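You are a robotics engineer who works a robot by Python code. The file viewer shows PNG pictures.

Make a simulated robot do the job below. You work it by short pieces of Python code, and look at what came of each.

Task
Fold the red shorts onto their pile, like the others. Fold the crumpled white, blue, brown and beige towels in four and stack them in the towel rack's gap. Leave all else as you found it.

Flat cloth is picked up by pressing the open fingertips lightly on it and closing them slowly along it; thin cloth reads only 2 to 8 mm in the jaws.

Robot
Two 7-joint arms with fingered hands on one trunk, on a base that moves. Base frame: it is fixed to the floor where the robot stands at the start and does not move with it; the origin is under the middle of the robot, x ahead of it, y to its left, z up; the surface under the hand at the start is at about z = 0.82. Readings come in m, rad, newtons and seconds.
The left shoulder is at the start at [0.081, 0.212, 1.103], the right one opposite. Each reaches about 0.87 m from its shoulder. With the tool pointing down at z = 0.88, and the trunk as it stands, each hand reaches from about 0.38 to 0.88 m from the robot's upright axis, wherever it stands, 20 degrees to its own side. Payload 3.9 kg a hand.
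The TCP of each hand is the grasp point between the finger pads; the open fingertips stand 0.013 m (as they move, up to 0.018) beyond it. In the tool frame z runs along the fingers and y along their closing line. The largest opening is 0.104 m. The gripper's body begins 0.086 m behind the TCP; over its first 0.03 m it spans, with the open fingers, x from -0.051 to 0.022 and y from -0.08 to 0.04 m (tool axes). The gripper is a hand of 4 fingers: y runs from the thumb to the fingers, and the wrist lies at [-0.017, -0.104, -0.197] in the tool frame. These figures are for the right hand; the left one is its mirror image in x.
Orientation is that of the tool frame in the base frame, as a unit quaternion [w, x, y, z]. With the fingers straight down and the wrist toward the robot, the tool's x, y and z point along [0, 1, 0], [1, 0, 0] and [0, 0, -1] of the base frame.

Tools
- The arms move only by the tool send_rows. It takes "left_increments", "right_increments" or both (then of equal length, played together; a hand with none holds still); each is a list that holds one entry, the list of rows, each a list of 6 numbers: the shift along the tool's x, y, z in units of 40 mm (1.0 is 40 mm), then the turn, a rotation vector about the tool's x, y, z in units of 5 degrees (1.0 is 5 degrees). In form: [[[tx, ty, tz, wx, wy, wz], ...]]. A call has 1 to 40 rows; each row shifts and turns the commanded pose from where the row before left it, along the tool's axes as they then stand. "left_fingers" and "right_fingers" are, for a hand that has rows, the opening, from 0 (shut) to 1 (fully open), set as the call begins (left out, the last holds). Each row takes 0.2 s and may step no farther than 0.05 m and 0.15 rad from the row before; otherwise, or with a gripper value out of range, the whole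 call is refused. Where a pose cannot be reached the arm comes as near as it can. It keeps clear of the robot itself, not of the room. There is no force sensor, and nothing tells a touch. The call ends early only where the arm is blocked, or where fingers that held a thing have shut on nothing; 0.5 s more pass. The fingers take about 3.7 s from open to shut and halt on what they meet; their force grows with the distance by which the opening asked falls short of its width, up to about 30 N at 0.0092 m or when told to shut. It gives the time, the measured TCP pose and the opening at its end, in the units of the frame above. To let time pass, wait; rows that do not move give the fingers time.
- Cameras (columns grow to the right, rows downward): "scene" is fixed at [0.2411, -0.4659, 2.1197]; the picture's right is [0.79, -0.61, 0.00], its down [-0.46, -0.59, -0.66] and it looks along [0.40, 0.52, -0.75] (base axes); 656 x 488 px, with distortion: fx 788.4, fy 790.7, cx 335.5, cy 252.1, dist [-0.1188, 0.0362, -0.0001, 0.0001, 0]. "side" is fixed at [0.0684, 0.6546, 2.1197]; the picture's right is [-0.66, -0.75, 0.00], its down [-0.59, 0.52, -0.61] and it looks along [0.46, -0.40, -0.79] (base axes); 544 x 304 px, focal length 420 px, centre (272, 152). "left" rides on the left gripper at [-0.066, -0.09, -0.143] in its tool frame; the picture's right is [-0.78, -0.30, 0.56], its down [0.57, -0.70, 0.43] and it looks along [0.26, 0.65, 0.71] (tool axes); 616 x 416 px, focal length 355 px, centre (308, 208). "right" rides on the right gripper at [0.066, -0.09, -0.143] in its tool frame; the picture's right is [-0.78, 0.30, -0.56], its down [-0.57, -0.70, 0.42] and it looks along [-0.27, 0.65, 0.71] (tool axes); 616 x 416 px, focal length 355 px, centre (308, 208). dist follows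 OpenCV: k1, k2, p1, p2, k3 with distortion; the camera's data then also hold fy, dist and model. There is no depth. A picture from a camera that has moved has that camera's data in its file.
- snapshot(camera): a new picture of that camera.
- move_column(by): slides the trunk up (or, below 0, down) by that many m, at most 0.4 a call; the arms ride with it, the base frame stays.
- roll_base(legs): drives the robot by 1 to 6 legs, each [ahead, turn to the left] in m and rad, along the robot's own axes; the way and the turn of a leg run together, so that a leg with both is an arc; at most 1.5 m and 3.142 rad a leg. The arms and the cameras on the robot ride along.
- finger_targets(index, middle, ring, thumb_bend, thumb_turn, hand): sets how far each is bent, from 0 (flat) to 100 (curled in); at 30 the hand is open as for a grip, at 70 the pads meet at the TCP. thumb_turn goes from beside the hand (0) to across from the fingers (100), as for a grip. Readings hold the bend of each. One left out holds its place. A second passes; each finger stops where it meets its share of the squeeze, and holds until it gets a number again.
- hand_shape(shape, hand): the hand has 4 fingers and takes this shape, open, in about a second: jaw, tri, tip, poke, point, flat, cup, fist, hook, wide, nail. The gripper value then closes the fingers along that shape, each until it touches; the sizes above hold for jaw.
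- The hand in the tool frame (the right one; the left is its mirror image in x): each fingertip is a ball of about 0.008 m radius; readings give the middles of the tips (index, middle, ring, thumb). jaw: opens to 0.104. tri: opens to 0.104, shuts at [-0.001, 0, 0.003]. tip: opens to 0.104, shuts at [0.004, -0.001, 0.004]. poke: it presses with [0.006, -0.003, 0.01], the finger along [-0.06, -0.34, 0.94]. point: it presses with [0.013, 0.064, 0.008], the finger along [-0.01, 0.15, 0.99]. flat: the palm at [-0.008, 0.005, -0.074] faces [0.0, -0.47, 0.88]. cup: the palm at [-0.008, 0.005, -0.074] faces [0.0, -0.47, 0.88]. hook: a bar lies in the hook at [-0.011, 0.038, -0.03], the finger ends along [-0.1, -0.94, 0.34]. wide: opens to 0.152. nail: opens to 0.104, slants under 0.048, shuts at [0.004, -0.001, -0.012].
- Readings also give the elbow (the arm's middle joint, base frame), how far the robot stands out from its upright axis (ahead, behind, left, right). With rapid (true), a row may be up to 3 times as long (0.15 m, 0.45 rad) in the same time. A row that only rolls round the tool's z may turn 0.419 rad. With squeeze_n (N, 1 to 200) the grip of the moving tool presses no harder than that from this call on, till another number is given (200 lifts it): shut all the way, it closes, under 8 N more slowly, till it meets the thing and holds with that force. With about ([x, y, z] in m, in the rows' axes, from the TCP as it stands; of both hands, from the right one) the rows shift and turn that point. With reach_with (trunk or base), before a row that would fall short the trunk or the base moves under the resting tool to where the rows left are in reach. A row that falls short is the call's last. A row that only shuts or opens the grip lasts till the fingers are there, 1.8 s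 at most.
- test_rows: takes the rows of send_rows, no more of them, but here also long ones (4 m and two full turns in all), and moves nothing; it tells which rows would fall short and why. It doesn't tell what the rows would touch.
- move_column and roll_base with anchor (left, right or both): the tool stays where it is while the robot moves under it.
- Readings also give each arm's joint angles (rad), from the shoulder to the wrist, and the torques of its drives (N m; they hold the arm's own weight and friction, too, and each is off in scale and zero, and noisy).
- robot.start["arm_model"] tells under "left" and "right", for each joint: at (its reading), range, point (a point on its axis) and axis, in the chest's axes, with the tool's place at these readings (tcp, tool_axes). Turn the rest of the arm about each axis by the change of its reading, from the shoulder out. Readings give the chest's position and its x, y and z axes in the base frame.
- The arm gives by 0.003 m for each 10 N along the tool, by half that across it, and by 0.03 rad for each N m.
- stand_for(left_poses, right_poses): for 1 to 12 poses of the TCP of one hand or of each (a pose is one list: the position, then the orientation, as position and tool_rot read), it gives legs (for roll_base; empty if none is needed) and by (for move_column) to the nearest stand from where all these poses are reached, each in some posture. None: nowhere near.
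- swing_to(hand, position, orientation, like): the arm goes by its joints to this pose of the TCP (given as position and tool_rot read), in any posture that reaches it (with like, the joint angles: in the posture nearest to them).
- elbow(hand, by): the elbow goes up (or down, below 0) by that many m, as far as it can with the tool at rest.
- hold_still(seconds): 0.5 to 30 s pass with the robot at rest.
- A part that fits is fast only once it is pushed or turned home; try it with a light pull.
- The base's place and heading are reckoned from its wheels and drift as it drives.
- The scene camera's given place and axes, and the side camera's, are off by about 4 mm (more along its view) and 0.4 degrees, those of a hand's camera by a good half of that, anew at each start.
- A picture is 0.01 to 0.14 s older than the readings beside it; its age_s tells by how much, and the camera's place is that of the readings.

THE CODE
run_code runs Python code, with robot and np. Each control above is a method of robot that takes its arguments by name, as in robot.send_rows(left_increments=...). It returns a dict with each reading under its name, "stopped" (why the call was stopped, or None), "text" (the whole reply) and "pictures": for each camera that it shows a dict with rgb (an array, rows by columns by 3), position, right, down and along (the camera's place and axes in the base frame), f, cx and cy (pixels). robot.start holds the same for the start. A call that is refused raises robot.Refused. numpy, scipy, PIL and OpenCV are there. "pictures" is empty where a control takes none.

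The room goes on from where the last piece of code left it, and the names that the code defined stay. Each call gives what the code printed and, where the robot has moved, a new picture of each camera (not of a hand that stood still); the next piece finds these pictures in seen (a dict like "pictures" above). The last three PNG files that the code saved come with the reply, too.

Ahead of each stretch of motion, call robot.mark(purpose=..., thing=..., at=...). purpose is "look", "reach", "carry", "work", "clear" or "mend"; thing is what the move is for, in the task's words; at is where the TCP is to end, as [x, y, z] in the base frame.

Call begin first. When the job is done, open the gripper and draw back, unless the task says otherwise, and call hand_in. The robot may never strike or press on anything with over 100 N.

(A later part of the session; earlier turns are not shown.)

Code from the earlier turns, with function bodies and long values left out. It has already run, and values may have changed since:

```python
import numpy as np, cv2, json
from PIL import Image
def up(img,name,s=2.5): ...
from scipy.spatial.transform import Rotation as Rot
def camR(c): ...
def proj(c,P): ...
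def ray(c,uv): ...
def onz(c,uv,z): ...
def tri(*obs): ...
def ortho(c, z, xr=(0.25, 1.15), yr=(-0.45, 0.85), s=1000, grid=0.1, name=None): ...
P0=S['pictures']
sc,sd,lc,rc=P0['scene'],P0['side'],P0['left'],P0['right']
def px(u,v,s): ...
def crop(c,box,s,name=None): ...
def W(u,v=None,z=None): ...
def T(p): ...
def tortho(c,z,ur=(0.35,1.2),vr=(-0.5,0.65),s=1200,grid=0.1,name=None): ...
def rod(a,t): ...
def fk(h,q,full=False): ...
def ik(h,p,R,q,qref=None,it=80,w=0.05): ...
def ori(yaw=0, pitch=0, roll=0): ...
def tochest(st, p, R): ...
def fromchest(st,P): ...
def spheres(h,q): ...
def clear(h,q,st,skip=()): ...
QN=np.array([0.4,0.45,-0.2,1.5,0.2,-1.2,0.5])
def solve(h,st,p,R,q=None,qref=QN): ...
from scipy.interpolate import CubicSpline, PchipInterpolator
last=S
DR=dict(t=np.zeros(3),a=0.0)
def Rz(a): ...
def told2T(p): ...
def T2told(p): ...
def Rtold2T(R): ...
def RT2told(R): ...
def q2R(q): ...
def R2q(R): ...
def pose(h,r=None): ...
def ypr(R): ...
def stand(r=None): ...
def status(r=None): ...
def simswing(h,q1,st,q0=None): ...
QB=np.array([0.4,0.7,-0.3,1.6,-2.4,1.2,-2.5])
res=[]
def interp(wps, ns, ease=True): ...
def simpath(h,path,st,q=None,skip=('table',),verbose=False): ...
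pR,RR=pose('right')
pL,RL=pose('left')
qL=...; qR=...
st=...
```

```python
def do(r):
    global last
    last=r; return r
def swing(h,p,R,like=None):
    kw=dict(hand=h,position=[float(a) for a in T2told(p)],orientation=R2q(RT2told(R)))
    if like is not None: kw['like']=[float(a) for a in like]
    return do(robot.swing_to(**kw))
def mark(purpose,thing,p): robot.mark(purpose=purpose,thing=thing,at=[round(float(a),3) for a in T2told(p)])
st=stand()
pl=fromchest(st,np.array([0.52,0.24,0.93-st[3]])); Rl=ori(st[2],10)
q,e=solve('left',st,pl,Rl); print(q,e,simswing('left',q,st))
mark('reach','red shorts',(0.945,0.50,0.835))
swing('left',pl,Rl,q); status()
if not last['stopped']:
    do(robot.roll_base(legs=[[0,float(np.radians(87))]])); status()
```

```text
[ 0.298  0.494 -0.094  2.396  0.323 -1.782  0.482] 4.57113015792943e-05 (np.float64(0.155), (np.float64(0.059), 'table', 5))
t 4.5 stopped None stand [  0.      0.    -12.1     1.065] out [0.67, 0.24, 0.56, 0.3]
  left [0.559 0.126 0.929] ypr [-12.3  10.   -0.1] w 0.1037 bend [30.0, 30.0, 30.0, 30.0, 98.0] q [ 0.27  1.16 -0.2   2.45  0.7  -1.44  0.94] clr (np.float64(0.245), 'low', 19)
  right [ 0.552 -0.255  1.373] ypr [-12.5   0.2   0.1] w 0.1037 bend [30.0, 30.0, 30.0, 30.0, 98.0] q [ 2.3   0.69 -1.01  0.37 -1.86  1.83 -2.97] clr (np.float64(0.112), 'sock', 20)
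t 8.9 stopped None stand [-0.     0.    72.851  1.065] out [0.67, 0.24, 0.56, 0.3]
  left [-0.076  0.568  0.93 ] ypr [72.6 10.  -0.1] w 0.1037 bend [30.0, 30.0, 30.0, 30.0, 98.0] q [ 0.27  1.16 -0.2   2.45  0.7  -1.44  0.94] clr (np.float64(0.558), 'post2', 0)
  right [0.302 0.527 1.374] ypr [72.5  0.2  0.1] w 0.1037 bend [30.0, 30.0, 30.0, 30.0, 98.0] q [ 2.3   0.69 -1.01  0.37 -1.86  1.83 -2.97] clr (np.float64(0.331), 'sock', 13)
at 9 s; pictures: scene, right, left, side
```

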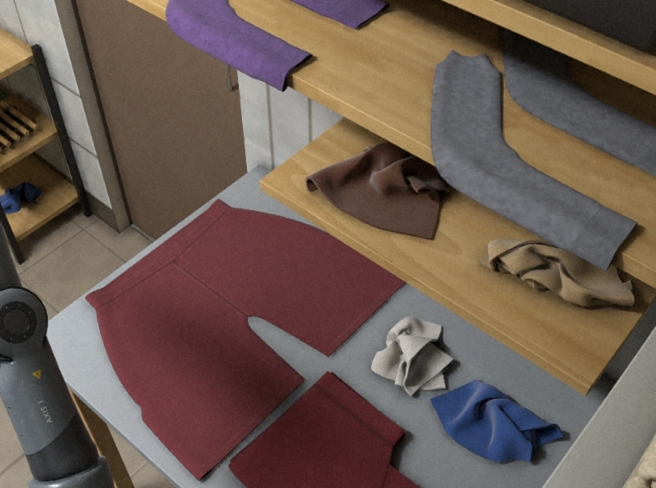

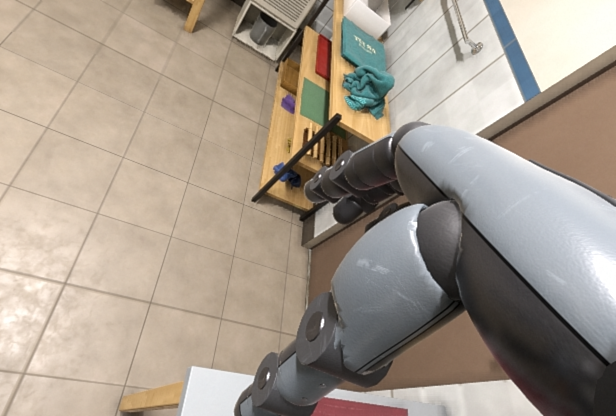

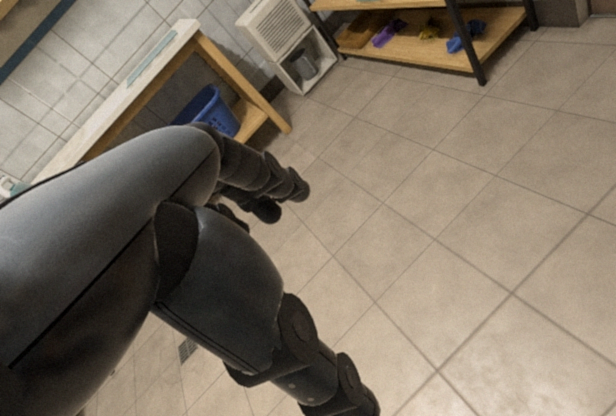

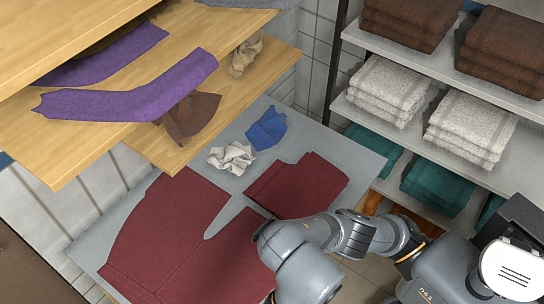

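```python
REF={k:seen[k] for k in seen}
tortho(seen['scene'],0.825,name='a.png'); tortho(seen['side'],0.825,name='b.png')
st=stand()
for (x,y,z,yw,pt) in [(0.54,-0.22,0.95,0,15),(0.56,-0.28,0.97,20,25)]:
    pr=fromchest(st,np.array([x,y,z-st[3]])); Rr=ori(st[2]+yw,pt)
    q,e=solve('right',st,pr,Rr); print(q,e,simswing('right',q,st))
    try:
        mark('reach','red shorts',(1.05,0.11,0.835)); swing('right',pr,Rr,q); print(last['text'][:300]); break
    except robot.Refused as ex: print('refused',ex)
status()
```

```text
[ 0.36   0.478 -0.151  2.369  0.248 -1.733  0.51 ] 4.2575695639750046e-05 (np.float64(0.271), (np.float64(-0.02), 'table', 5))
clock: 14.2
left_position: [-0.1932, 0.5396, 0.93]
left_tool_rot: [0.005, 0.045, 0.995, 0.086]
left_width: 0.1037
left_shape: jaw
left_bend: [30.0, 30.0, 30.0, 30.0, 98.0]
left_fingertips: [[-0.0122, 0.0593, 0.0023], [0.0106, 0.0601, 0.0038], [0.0352, 0.0599, -0.0003], [0.0004, -0.0607, 0.0007]]
lef
t 14.2 stopped None stand [ 0.     0.    72.851  1.066] out [0.61, 0.24, 0.56, 0.56]
  left [-0.076  0.568  0.93 ] ypr [72.7  9.9 -0.1] w 0.1037 bend [30.0, 30.0, 30.0, 30.0, 98.0] q [ 0.27  1.16 -0.2   2.45  0.7  -1.44  0.94] clr (np.float64(0.558), 'post2', 0)
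  right [0.369 0.451 0.95 ] ypr [72.7 14.8 -0.1] w 0.1037 bend [30.0, 30.0, 30.0, 30.0, 98.0] q [ 0.41  1.22 -0.34  2.44  0.64 -1.38  1.05] clr (np.float64(0.287), 'low', 5)
at 14 s; pictures: scene, right, side, a.png, b.png
```

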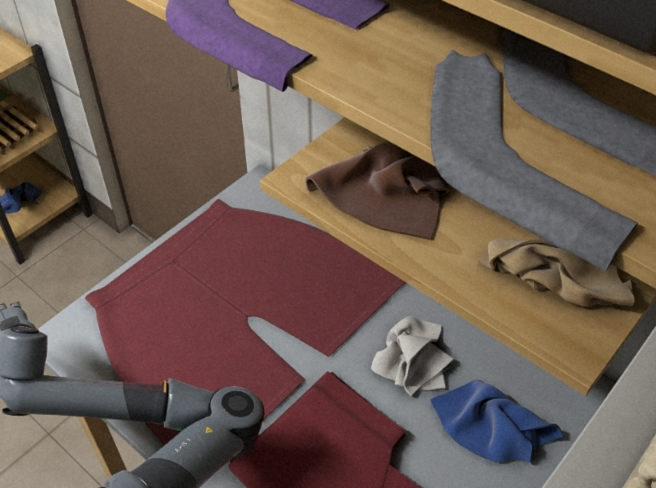

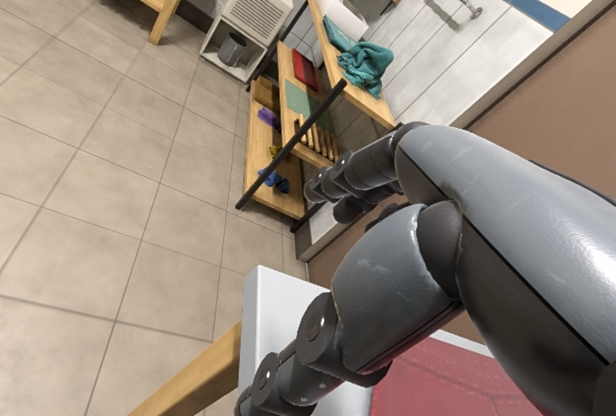

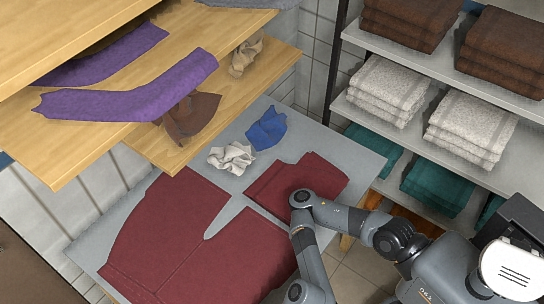

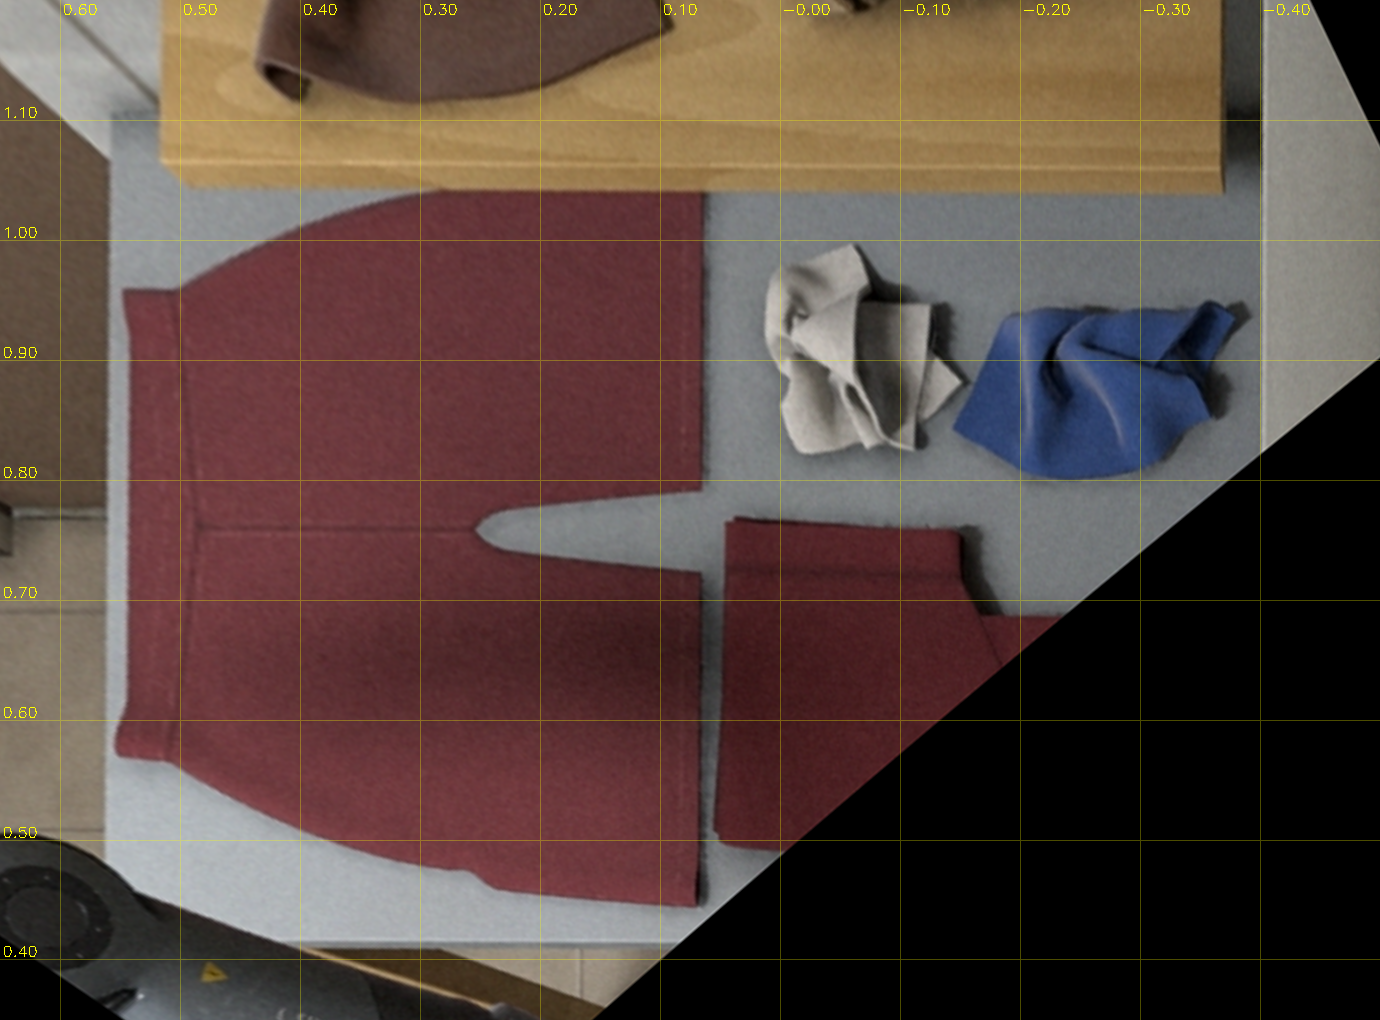

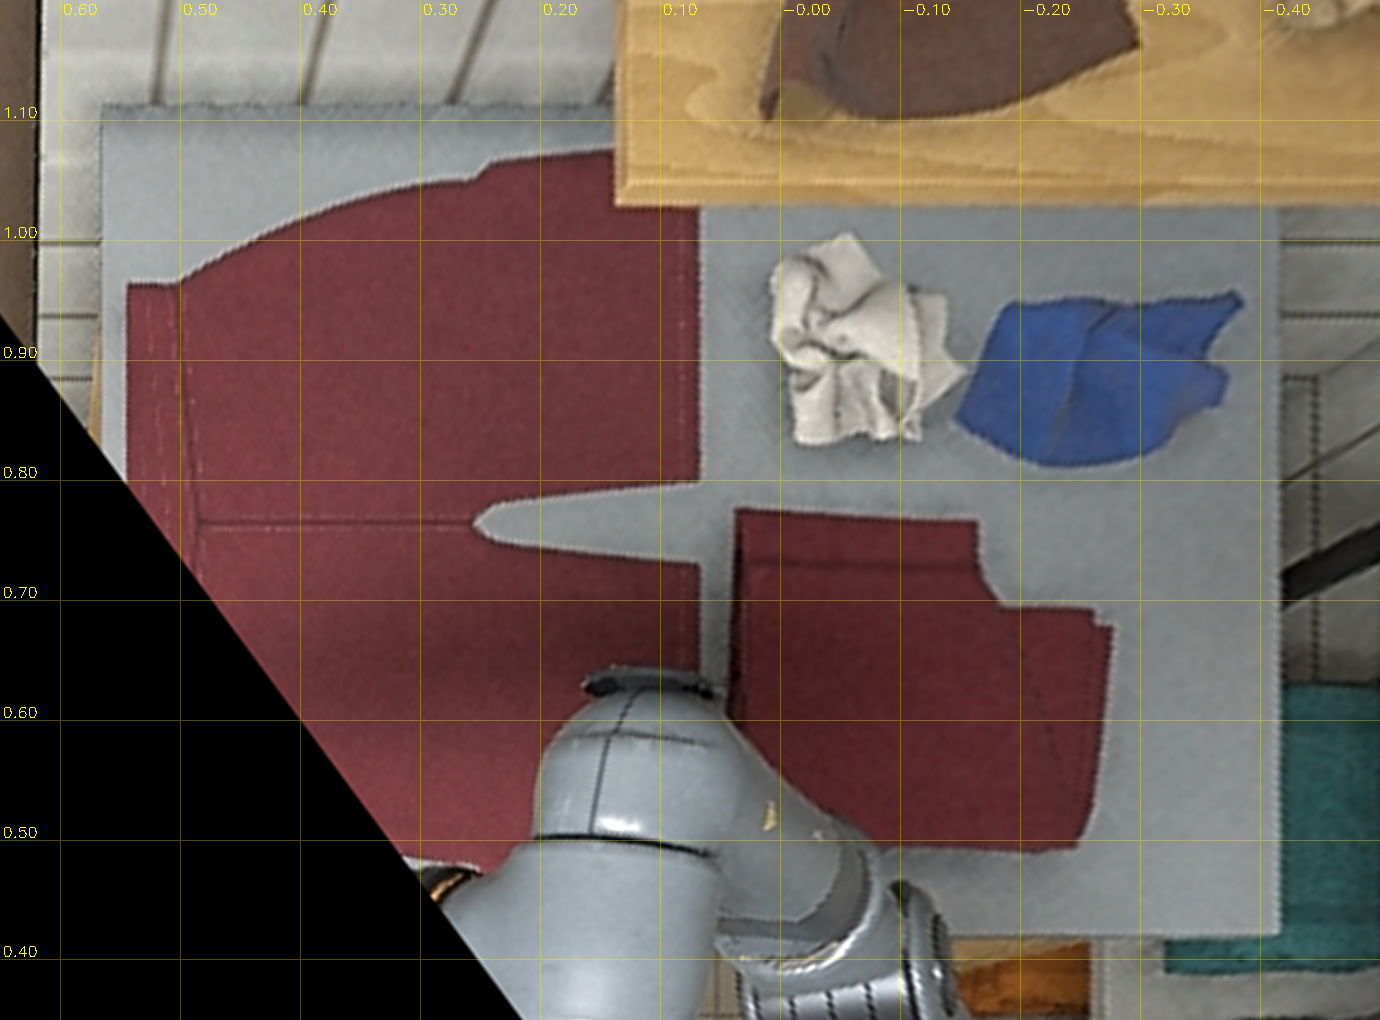

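```python
do(robot.move_column(by=0.15,anchor='both')); status()
def arc_to(u,v):
    st=stand(); d=np.array([u-st[0],v-st[1]]); a=np.arctan2(d[1],d[0])-np.radians(st[2]); a=(a+np.pi)%(2*np.pi)-np.pi
    L=np.linalg.norm(d)*(a/np.sin(a) if abs(a)>1e-6 else 1); return [float(L),float(2*a)]
leg=arc_to(0.24,0.225); print(leg,stand()[2]+np.degrees(leg[1]))
if not last['stopped']:
    do(robot.roll_base(legs=[leg])); status()
```

```text
t 17.1 stopped None stand [ 0.    -0.    72.851  1.216] out [0.61, 0.24, 0.54, 0.55]
  left [-0.076  0.568  0.929] ypr [72.7 10.  -0. ] w 0.1037 bend [30.0, 30.0, 30.0, 30.0, 98.0] q [ 0.04  1.04 -0.47  2.3   0.26 -1.13  0.98] clr (np.float64(0.553), 'post2', 0)
  right [0.369 0.452 0.949] ypr [73.  14.8 -0.2] w 0.1037 bend [30.0, 30.0, 30.0, 30.0, 98.0] q [ 0.17  1.1  -0.59  2.29  0.18 -1.11  1.13] clr (np.float64(0.282), 'low', 5)
[0.3442587690658992, -1.0354966980577318] 13.52174730763629
t 20.7 stopped None stand [ 0.236  0.223 13.742  1.216] out [0.61, 0.24, 0.54, 0.55]
  left [0.685 0.58  0.93 ] ypr [13.5 10.1 -0. ] w 0.1037 bend [30.0, 30.0, 30.0, 30.0, 98.0] q [ 0.05  1.04 -0.47  2.3   0.26 -1.13  0.98] clr (np.float64(0.31), 'low', 21)
  right [0.813 0.138 0.95 ] ypr [13.9 14.9 -0.2] w 0.1037 bend [30.0, 30.0, 30.0, 30.0, 98.0] q [ 0.17  1.1  -0.59  2.29  0.18 -1.11  1.13] clr (np.float64(0.059), 'low', 18)
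at 21 s; pictures: scene, right, left, side
```

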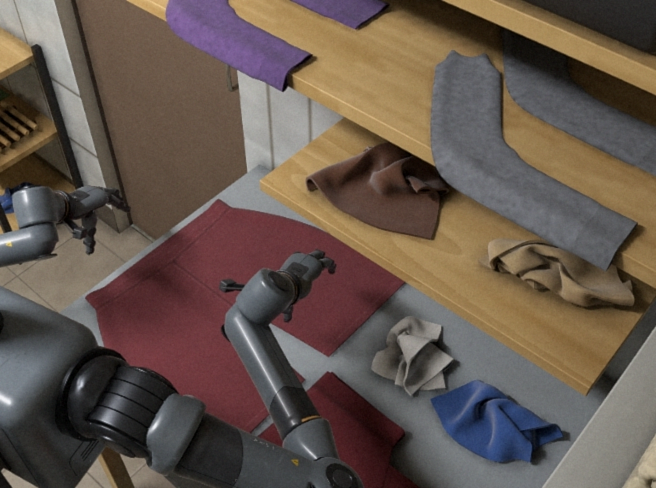

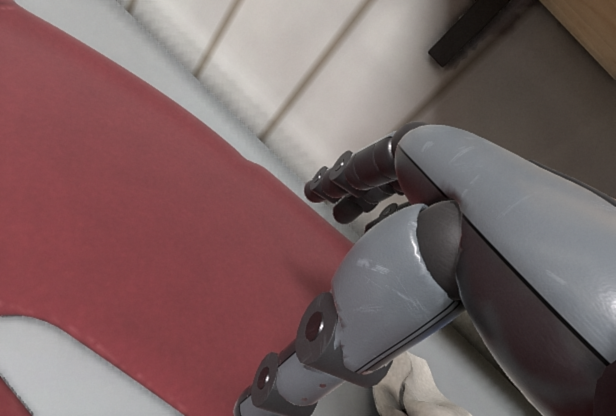

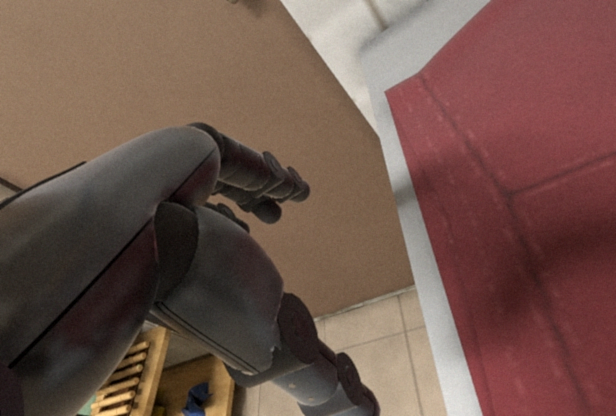

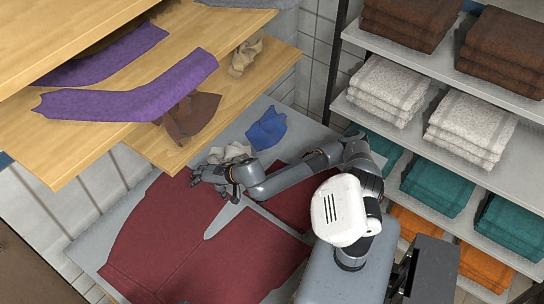

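```python
FIX={'scene':(np.eye(3),np.zeros(3)),'side':(np.eye(3),np.zeros(3))}
def cam(n,pics=None,dr=True):
    c=dict((pics or seen)[n])
    if n in FIX:
        Rf,tf=FIX[n]; c['position']=T(c['position'])+tf
        for k in ('right','down','along'): c[k]=Rf@T(c[k])
    else:
        c['position']=told2T(c['position']) if dr else T(c['position'])
        for k in ('right','down','along'): c[k]=(Rz(DR['a']) if dr else np.eye(3))@T(c[k])
    return c
def onplane(c,uv,axis,val):
    d=ray(c,uv); return c['position']+d*(val-c['position'][axis])/d[axis]
r=cam('right'); l=cam('left')
for uv in [(429,52),(441,67),(480,0),(520,0)]: print(onplane(r,uv,0,1.112))
a=ortho(l,0.824,(0.6,1.2),(0.0,0.65),1200,0.05); b=ortho(r,0.824,(0.6,1.2),(0.0,0.65),1200,0.05)
Image.fromarray(np.hstack([a,b])).save('a.png')
a=ortho(cam('left',P0,False),0.824,(0.6,1.2),(0.0,0.65),1200,0.05); b=ortho(cam('side',REF),0.824,(0.6,1.2),(0.0,0.65),1200,0.05)
Image.fromarray(np.hstack([a,b])).save('b.png')
crop(r,(380,0,616,160),5,'c.png')
```

```text
[1.112 0.171 1.045]
[1.112 0.15  1.043]
[1.112 0.17  1.107]
[1.112 0.143 1.13 ]
at 21 s; pictures: a.png, b.png, c.png
```

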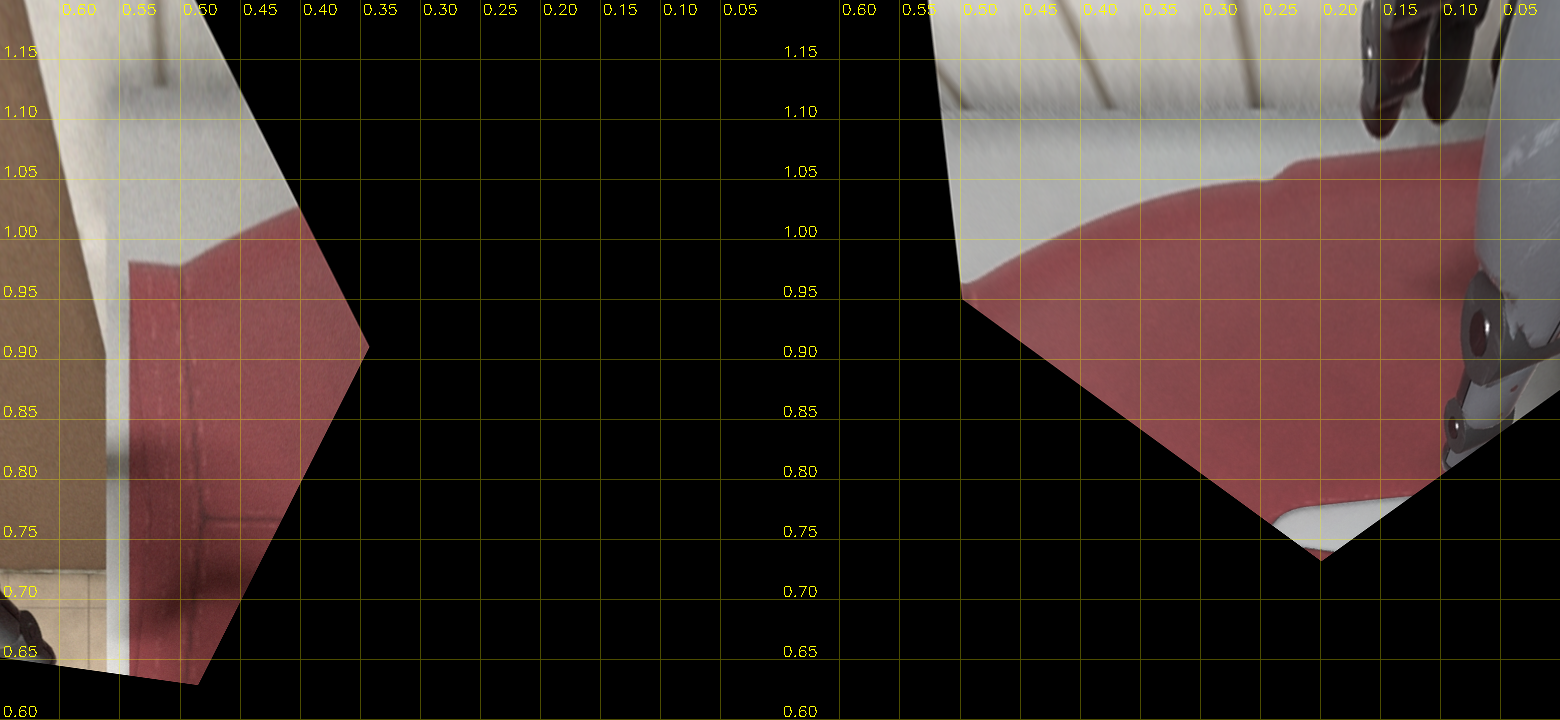

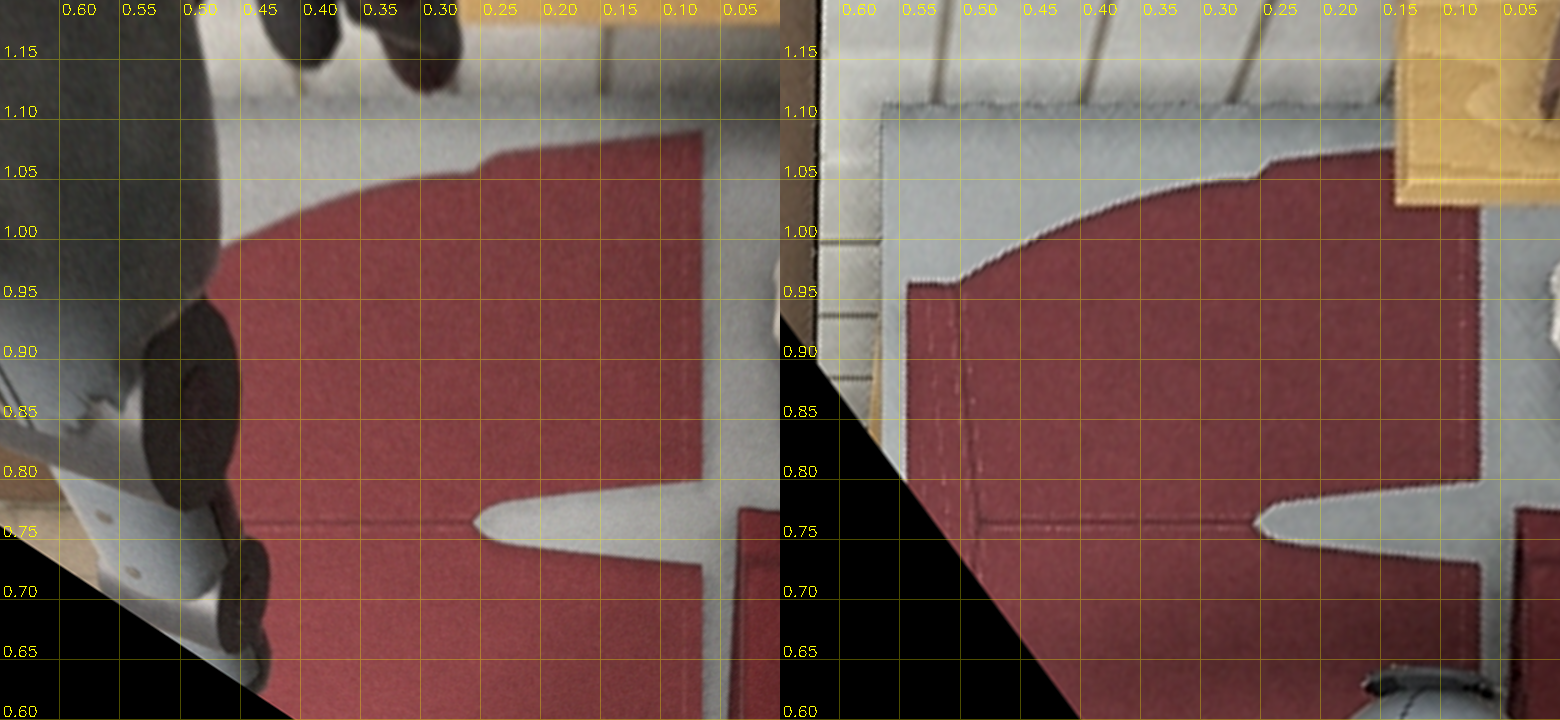

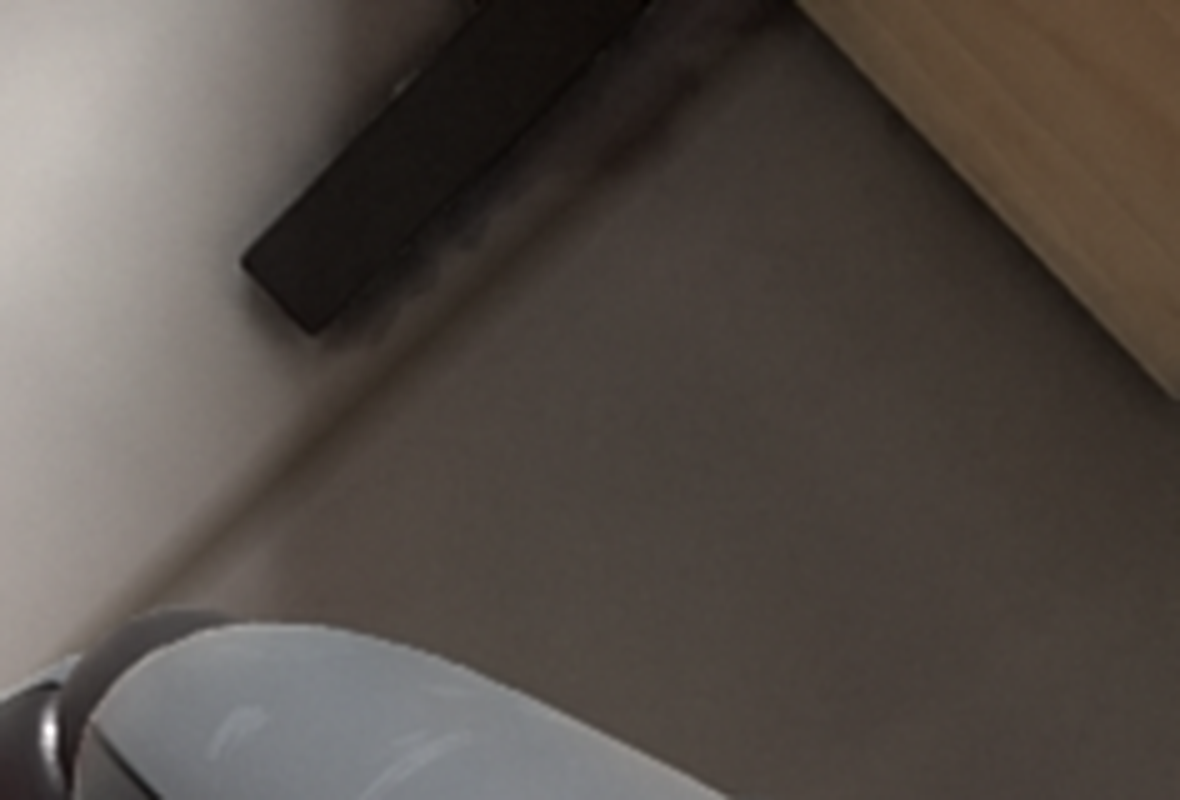

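```python
DR['t']=np.array([0.0,0.010,0.0])
def mkrows(h,path,start=None):
    p,R=start or pose(h); rows=[]
    for p1,R1 in path:
        rows.append([float(a) for a in np.r_[R.T@(p1-p)/0.04,Rot.from_matrix(R.T@R1).as_rotvec()/np.radians(5)]]); p,R=p1,R1
    return rows
def wp(h,w):
    # (u,v,z,yaw,pitch,roll)
    w=list(w)+[0]*(6-len(w)); return (np.array(w[:3],float),ori(*w[3:6]))
def plan(L=None,R=None,ns=None,ease=True):
    out={}
    if ns is None:
        n=len(L or R); ns=np.ones(n,int)
        for h,ws in (('left',L),('right',R)):
            if ws:
                pts=[pose(h)]+[wp(h,w) for w in ws]
                for i in range(n):
                    d=np.linalg.norm(pts[i+1][0]-pts[i][0]); a=Rot.from_matrix(pts[i][1].T@pts[i+1][1]).magnitude()
                    ns[i]=max(ns[i],int(np.ceil(d/0.03)),int(np.ceil(a/0.095)),2)
    for h,ws in (('left',L),('right',R)):
        if ws: out[h]=interp([pose(h)]+[wp(h,w) for w in ws],ns,ease)
    return out
def check(pl,test=True):
    st=stand()
    for h,path in pl.items():
        rows=np.array(mkrows(h,path)); 
        print(h,len(rows),'rows; max step %.3f %.3f'%(np.linalg.norm(rows[:,:3],axis=1).max()*0.04,np.linalg.norm(rows[:,3:],axis=1).max()*np.radians(5)),simpath(h,path,st))
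    if test:
        r=robot.test_rows(**{h+'_increments':[mkrows(h,p)] for h,p in pl.items()}); print(r['text'][:700])
def run(pl,lf=None,rf=None,quiet=False,**kw):
    a={h+'_increments':[mkrows(h,p)] for h,p in pl.items()}
    if lf is not None: a['left_fingers']=float(lf)
    if rf is not None: a['right_fingers']=float(rf)
    r=do(robot.send_rows(**a,**kw))
    if not quiet:
        print('t',r['clock'],'stopped',r.get('stopped'))
        for h,p in pl.items():
            P,Rr=pose(h); print(' ',h,P.round(4),'err',((P-p[-1][0])*1000).round(1),'ypr',ypr(Rr).round(1),'w',r[h+'_width'],'bend',r[h+'_bend'],'clr',clear(h,np.array(r[h+'_joint angles']),stand(),('table',))[:2])
    return r
pl=plan(L=[(0.82,0.53,0.895,4,3),(0.922,0.502,0.865,0,0)],R=[(0.93,0.115,0.88,4,8),(1.035,0.107,0.862,0,0)],ns=[5,6])
check(pl)
```

```text
left 11 rows; max step 0.036 0.051 (array([ 0.878,  0.476, -0.858,  1.199,  0.62 , -0.974,  0.577]), np.float64(0.0), (np.float64(0.136), 'wall', 20, 10))
right 11 rows; max step 0.033 0.050 (array([ 0.8  ,  0.706, -0.77 ,  1.124,  0.593, -0.974,  0.808]), np.float64(0.0), (np.float64(0.017), 'low', 15, 4))
every row is in reach
left fingertips at the last pose, as now bent (base frame): [[0.859, 0.675, 0.861], [0.855, 0.698, 0.86], [0.85, 0.721, 0.864], [0.74, 0.662, 0.864]]
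right fingertips at the last pose, as now bent (base frame): [[1.047, 0.336, 0.859], [1.053, 0.313, 0.858], [1.058, 0.29, 0.862], [0.933, 0.299, 0.861]]
at 21 s; pictures: scene, side
```

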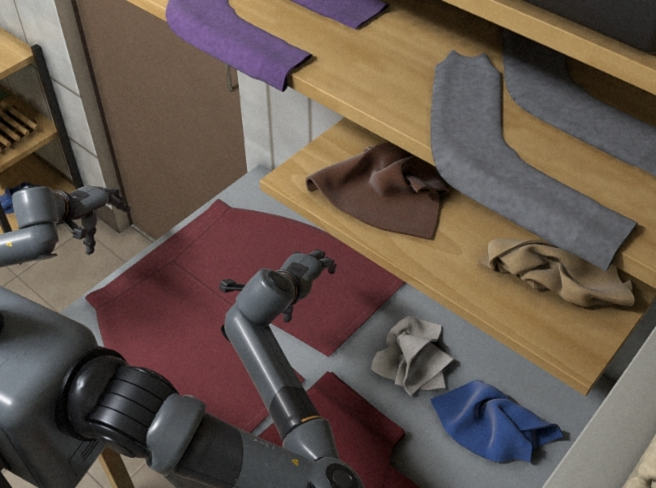

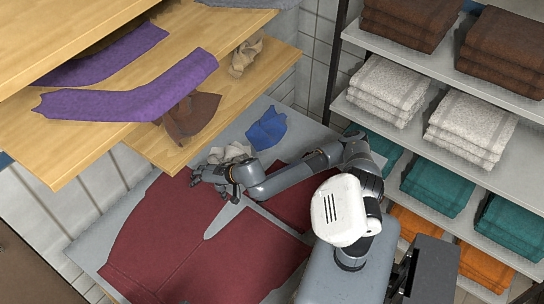

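```python
pl=plan(L=[(0.82,0.53,0.895,4,3),(0.922,0.502,0.862,0,0)],R=[(0.915,0.115,0.872,4,10),(1.035,0.107,0.858,0,0)],ns=[5,7])
check(pl,False)
mark('reach','red shorts',(1.035,0.107,0.858))
run(pl,lf=0.52,rf=0.52); status(); print(last['left_fingertips'],last['right_fingertips'])
```

```text
left 12 rows; max step 0.036 0.051 (array([ 0.876,  0.472, -0.86 ,  1.192,  0.618, -0.967,  0.577]), np.float64(0.0), (np.float64(0.136), 'wall', 20, 11))
right 12 rows; max step 0.032 0.047 (array([ 0.798,  0.7  , -0.771,  1.114,  0.589, -0.966,  0.808]), np.float64(0.0), (np.float64(0.023), 'wall', 20, 11))
t 23.6 stopped None
  left [0.922 0.502 0.862] err [-0.1 -0.4 -0.4] ypr [-0. -0.  0.] w 0.0523 bend [49.0, 50.0, 49.0, 50.0, 100.0] clr (np.float64(0.137), 'wall')
  right [1.036 0.107 0.858] err [ 0.6 -0.2  0.2] ypr [ 0.2 -0.1  0.1] w 0.0526 bend [49.0, 50.0, 49.0, 50.0, 100.0] clr (np.float64(0.023), 'wall')
t 23.6 stopped None stand [ 0.236  0.233 13.737  1.216] out [0.81, 0.24, 0.38, 0.44]
  left [0.922 0.502 0.862] ypr [-0. -0.  0.] w 0.0523 bend [49.0, 50.0, 49.0, 50.0, 100.0] q [ 0.86  0.46 -0.83  1.19  0.6  -0.98  0.56] clr (np.float64(0.137), 'wall', 20)
  right [1.036 0.107 0.858] ypr [ 0.2 -0.1  0.1] w 0.0526 bend [49.0, 50.0, 49.0, 50.0, 100.0] q [ 0.79  0.69 -0.75  1.11  0.58 -0.97  0.79] clr (np.float64(0.023), 'wall', 19)
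[[-0.0092, 0.0347, 0.0038], [0.0109, 0.0353, 0.0032], [0.0333, 0.0352, 0.0004], [-0.0003, -0.036, 0.0022]] [[0.0096, 0.0333, 0.0044], [-0.0115, 0.035, 0.0036], [-0.0327, 0.0356, 0.0004], [-0.0001, -0.0358, 0.0029]]
at 24 s; pictures: scene, right, left, side
```

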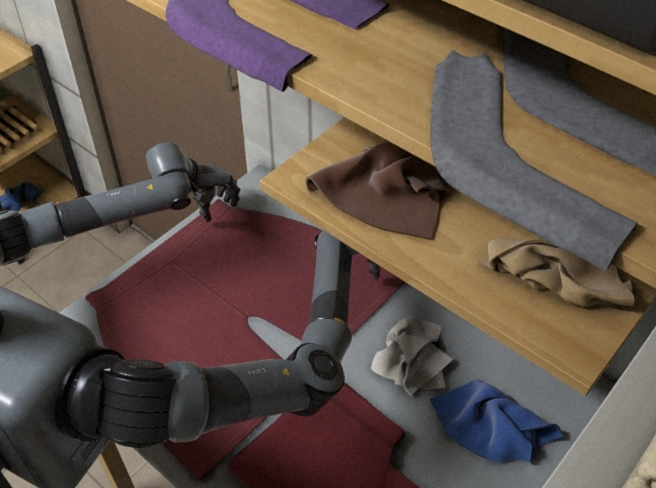

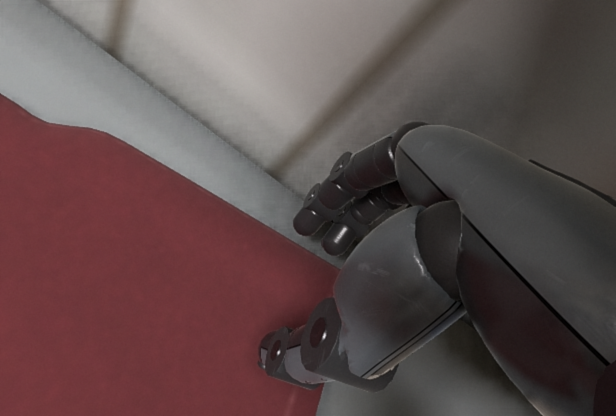

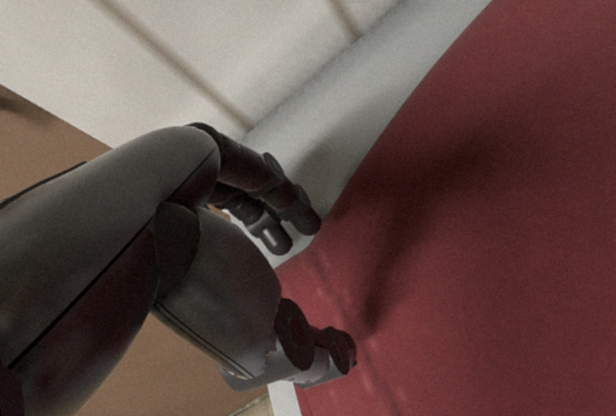

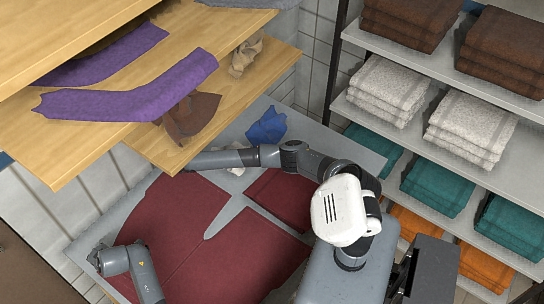

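```python
r1=dict(r); l1=dict(l)
for c in (r1,l1): c['position']=c['position']+DR['t']
r2=cam('right'); l2=cam('left')
for z in (0.82,0.826,0.832):
    pass
ims=[]
for z in (0.820,0.827):
    ims.append(np.hstack([ortho(c,z,(0.88,1.14),vr,1500,0.02) for c,vr in ((l1,(0.36,0.6)),(l2,(0.36,0.6)),(r1,(0.04,0.3)),(r2,(0.04,0.3)))]))
Image.fromarray(np.vstack(ims)).save('a.png')
print(last['left_joint torques'],last['right_joint torques'])
```

```text
[18.47, 4.67, 5.72, 4.46, -1.17, 0.6, 0.1] [18.42, 7.4, 5.9, 3.17, -1.22, 0.8, 0.42]
at 24 s; pictures: a.png
```

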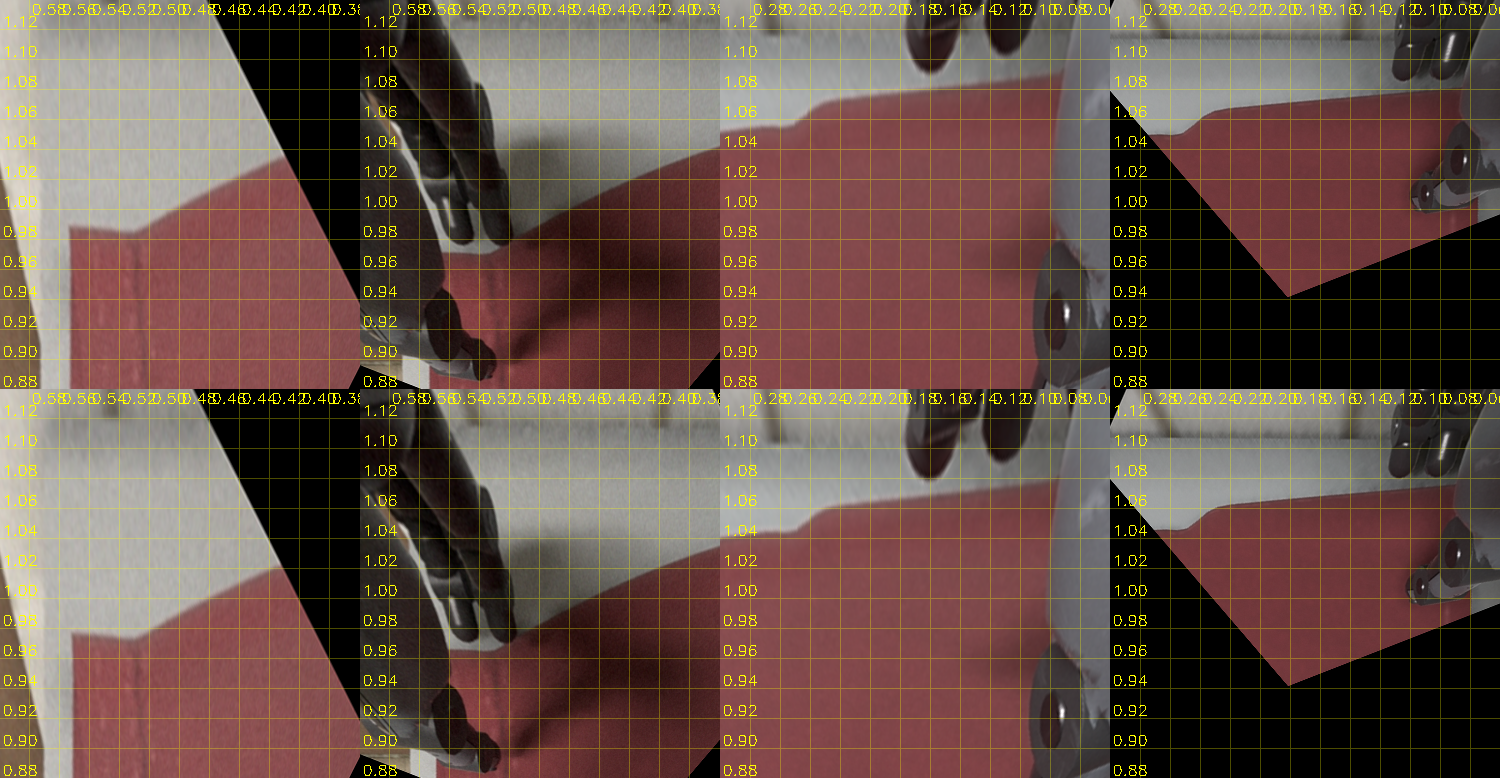

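```python
def force(h,r0,r=None):
    r=r or last; q=np.array(r[h+'_joint angles']); P,R,pts,ax=fk(h,q,True)
    J=np.cross(ax,P-pts); dt=np.array(r[h+'_joint torques'])-np.array(r0[h+'_joint torques'])
    F=np.linalg.lstsq(J,-dt,rcond=None)[0]; return (Rz(stand(r)[2])@F).round(1),dt.round(2)
hov=last
pl=plan(L=[(0.923,0.504,0.838)],R=[(1.037,0.107,0.835)],ns=[4])
run(pl)
for h in ('left','right'): print(force(h,hov),last[h+'_fingertips'])
```

```text
t 24.8 stopped None
  left [0.923 0.504 0.839] err [ 0.2 -0.   1. ] ypr [-0.   0.1 -0.1] w 0.0526 bend [49.0, 50.0, 49.0, 50.0, 100.0] clr (np.float64(0.135), 'wall')
  right [1.036 0.107 0.836] err [-0.5 -0.2  0.6] ypr [-0.3  0.   0.2] w 0.0526 bend [49.0, 50.0, 49.0, 50.0, 100.0] clr (np.float64(0.022), 'wall')
(array([-1.9,  1. ,  3.9]), array([-1.29, -1.18, -1.15, -0.85,  0.34, -0.4 , -0.07])) [[-0.0092, 0.0347, 0.0038], [0.0109, 0.0353, 0.0032], [0.0333, 0.0352, 0.0004], [-0.0003, -0.036, 0.0022]]
(array([-0.2, -1.4,  2.1]), array([-0.68, -1.57, -0.52, -0.17,  0.49, -0.28, -0.13])) [[0.0096, 0.0333, 0.0044], [-0.0115, 0.035, 0.0036], [-0.0327, 0.0356, 0.0004], [-0.0001, -0.0358, 0.0029]]
at 25 s; pictures: scene, right, left, side
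```

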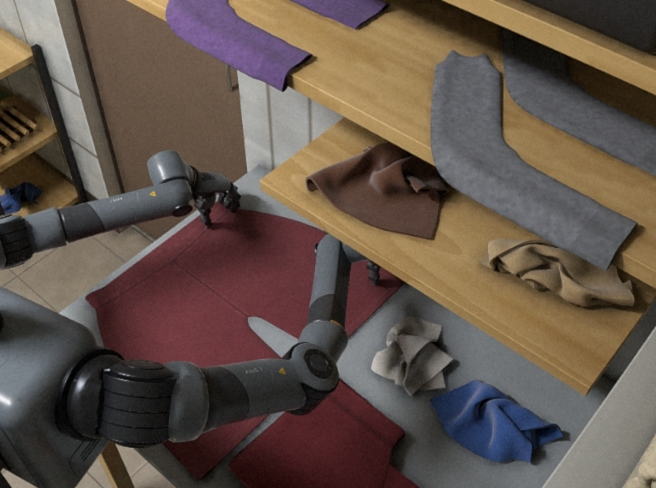

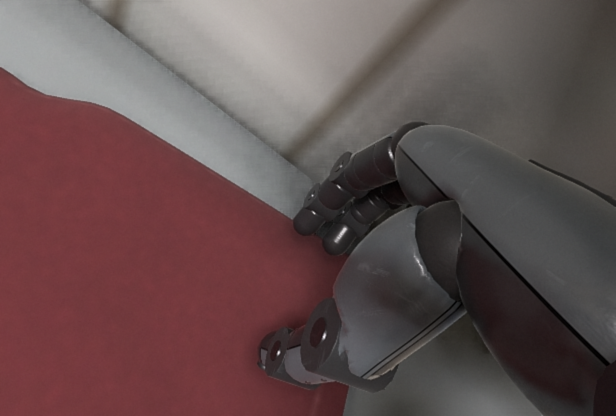

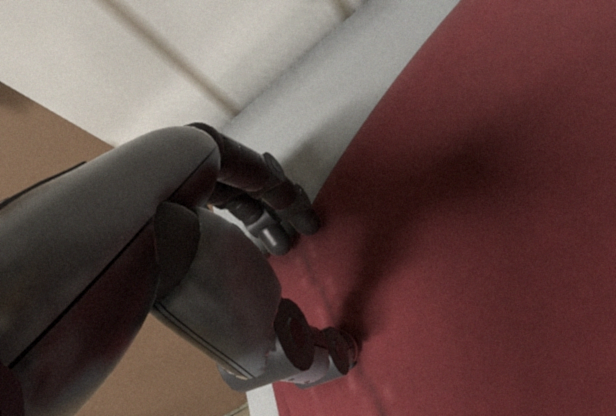

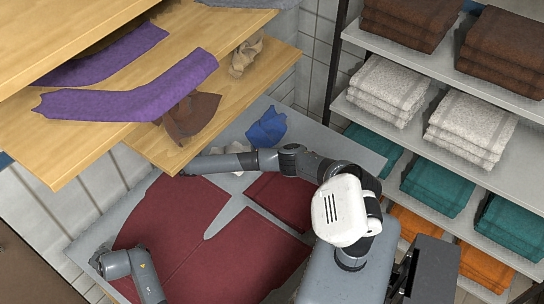

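```python
pl=plan(L=[(0.923,0.504,0.834)],R=[(1.037,0.107,0.8315)],ns=[2])
run(pl)
for h in ('left','right'): print(force(h,hov),last[h+'_fingertips'])
```

```text
t 25.8 stopped None
  left [0.924 0.504 0.839] err [ 0.6 -0.   4.6] ypr [-0.   0.2  0.1] w 0.0534 bend [50.0, 50.0, 49.0, 49.0, 100.0] clr (np.float64(0.135), 'wall')
  right [1.036 0.107 0.835] err [-0.8 -0.3  3.9] ypr [ 0.2  0.4 -0.3] w 0.0538 bend [49.0, 49.0, 49.0, 50.0, 100.0] clr (np.float64(0.023), 'wall')
(array([0. , 0.9, 8.2]), array([-4.98, -1.18, -2.71, -1.89,  0.89, -0.79, -0.07])) [[-0.0092, 0.0347, 0.0038], [0.0108, 0.0338, 0.0042], [0.0333, 0.0352, 0.0004], [-0.0003, -0.036, 0.0022]]
(array([ 2.3, -1.4,  6. ]), array([-4.3 , -2.61, -2.3 , -0.52,  0.97, -0.53, -0.12])) [[0.0096, 0.0333, 0.0044], [-0.0114, 0.0348, 0.0038], [-0.0327, 0.0356, 0.0004], [-0.0001, -0.0358, 0.0029]]
at 26 s; pictures: scene, side
```

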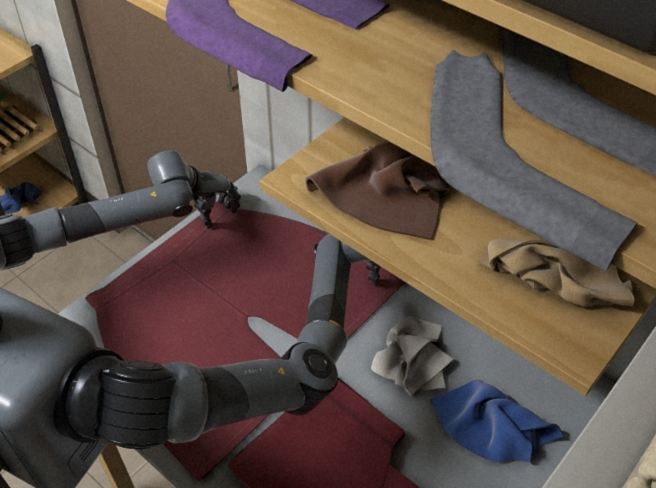

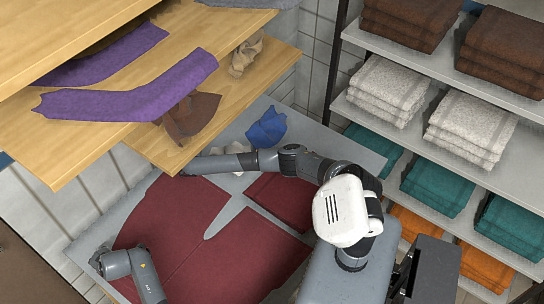

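```python
t=robot.test_rows(left_increments=[[[0,0,0,0,0,0]]],right_increments=[[[0,0,0,0,0,0]]]); print(t['text']); print({k:v for k,v in t.items() if k not in('text','pictures')}.keys())
for h in ('left','right'): print(np.array(last[h+'_position'])+np.array(last[h+'_fingertips'])@q2R(last[h+'_tool_rot']).T)
```

```text
every row is in reach
left fingertips at the last pose, as now bent (base frame): [[0.834, 0.674, 0.829], [0.83, 0.695, 0.829], [0.826, 0.717, 0.833], [0.764, 0.669, 0.83]]
right fingertips at the last pose, as now bent (base frame): [[1.025, 0.329, 0.827], [1.03, 0.309, 0.827], [1.035, 0.287, 0.831], [0.959, 0.305, 0.828]]
dict_keys(['stopped', 'every row is in reach', 'left fingertips at the last pose, as now bent (base frame)', 'right fingertips at the last pose, as now bent (base frame)'])
[[0.835 0.675 0.835]
 [0.83  0.694 0.835]
 [0.827 0.717 0.838]
 [0.764 0.669 0.836]]
[[1.023 0.328 0.831]
 [1.029 0.308 0.832]
 [1.035 0.287 0.835]
 [0.958 0.304 0.832]]
at 26 s; pictures: scene, side
```

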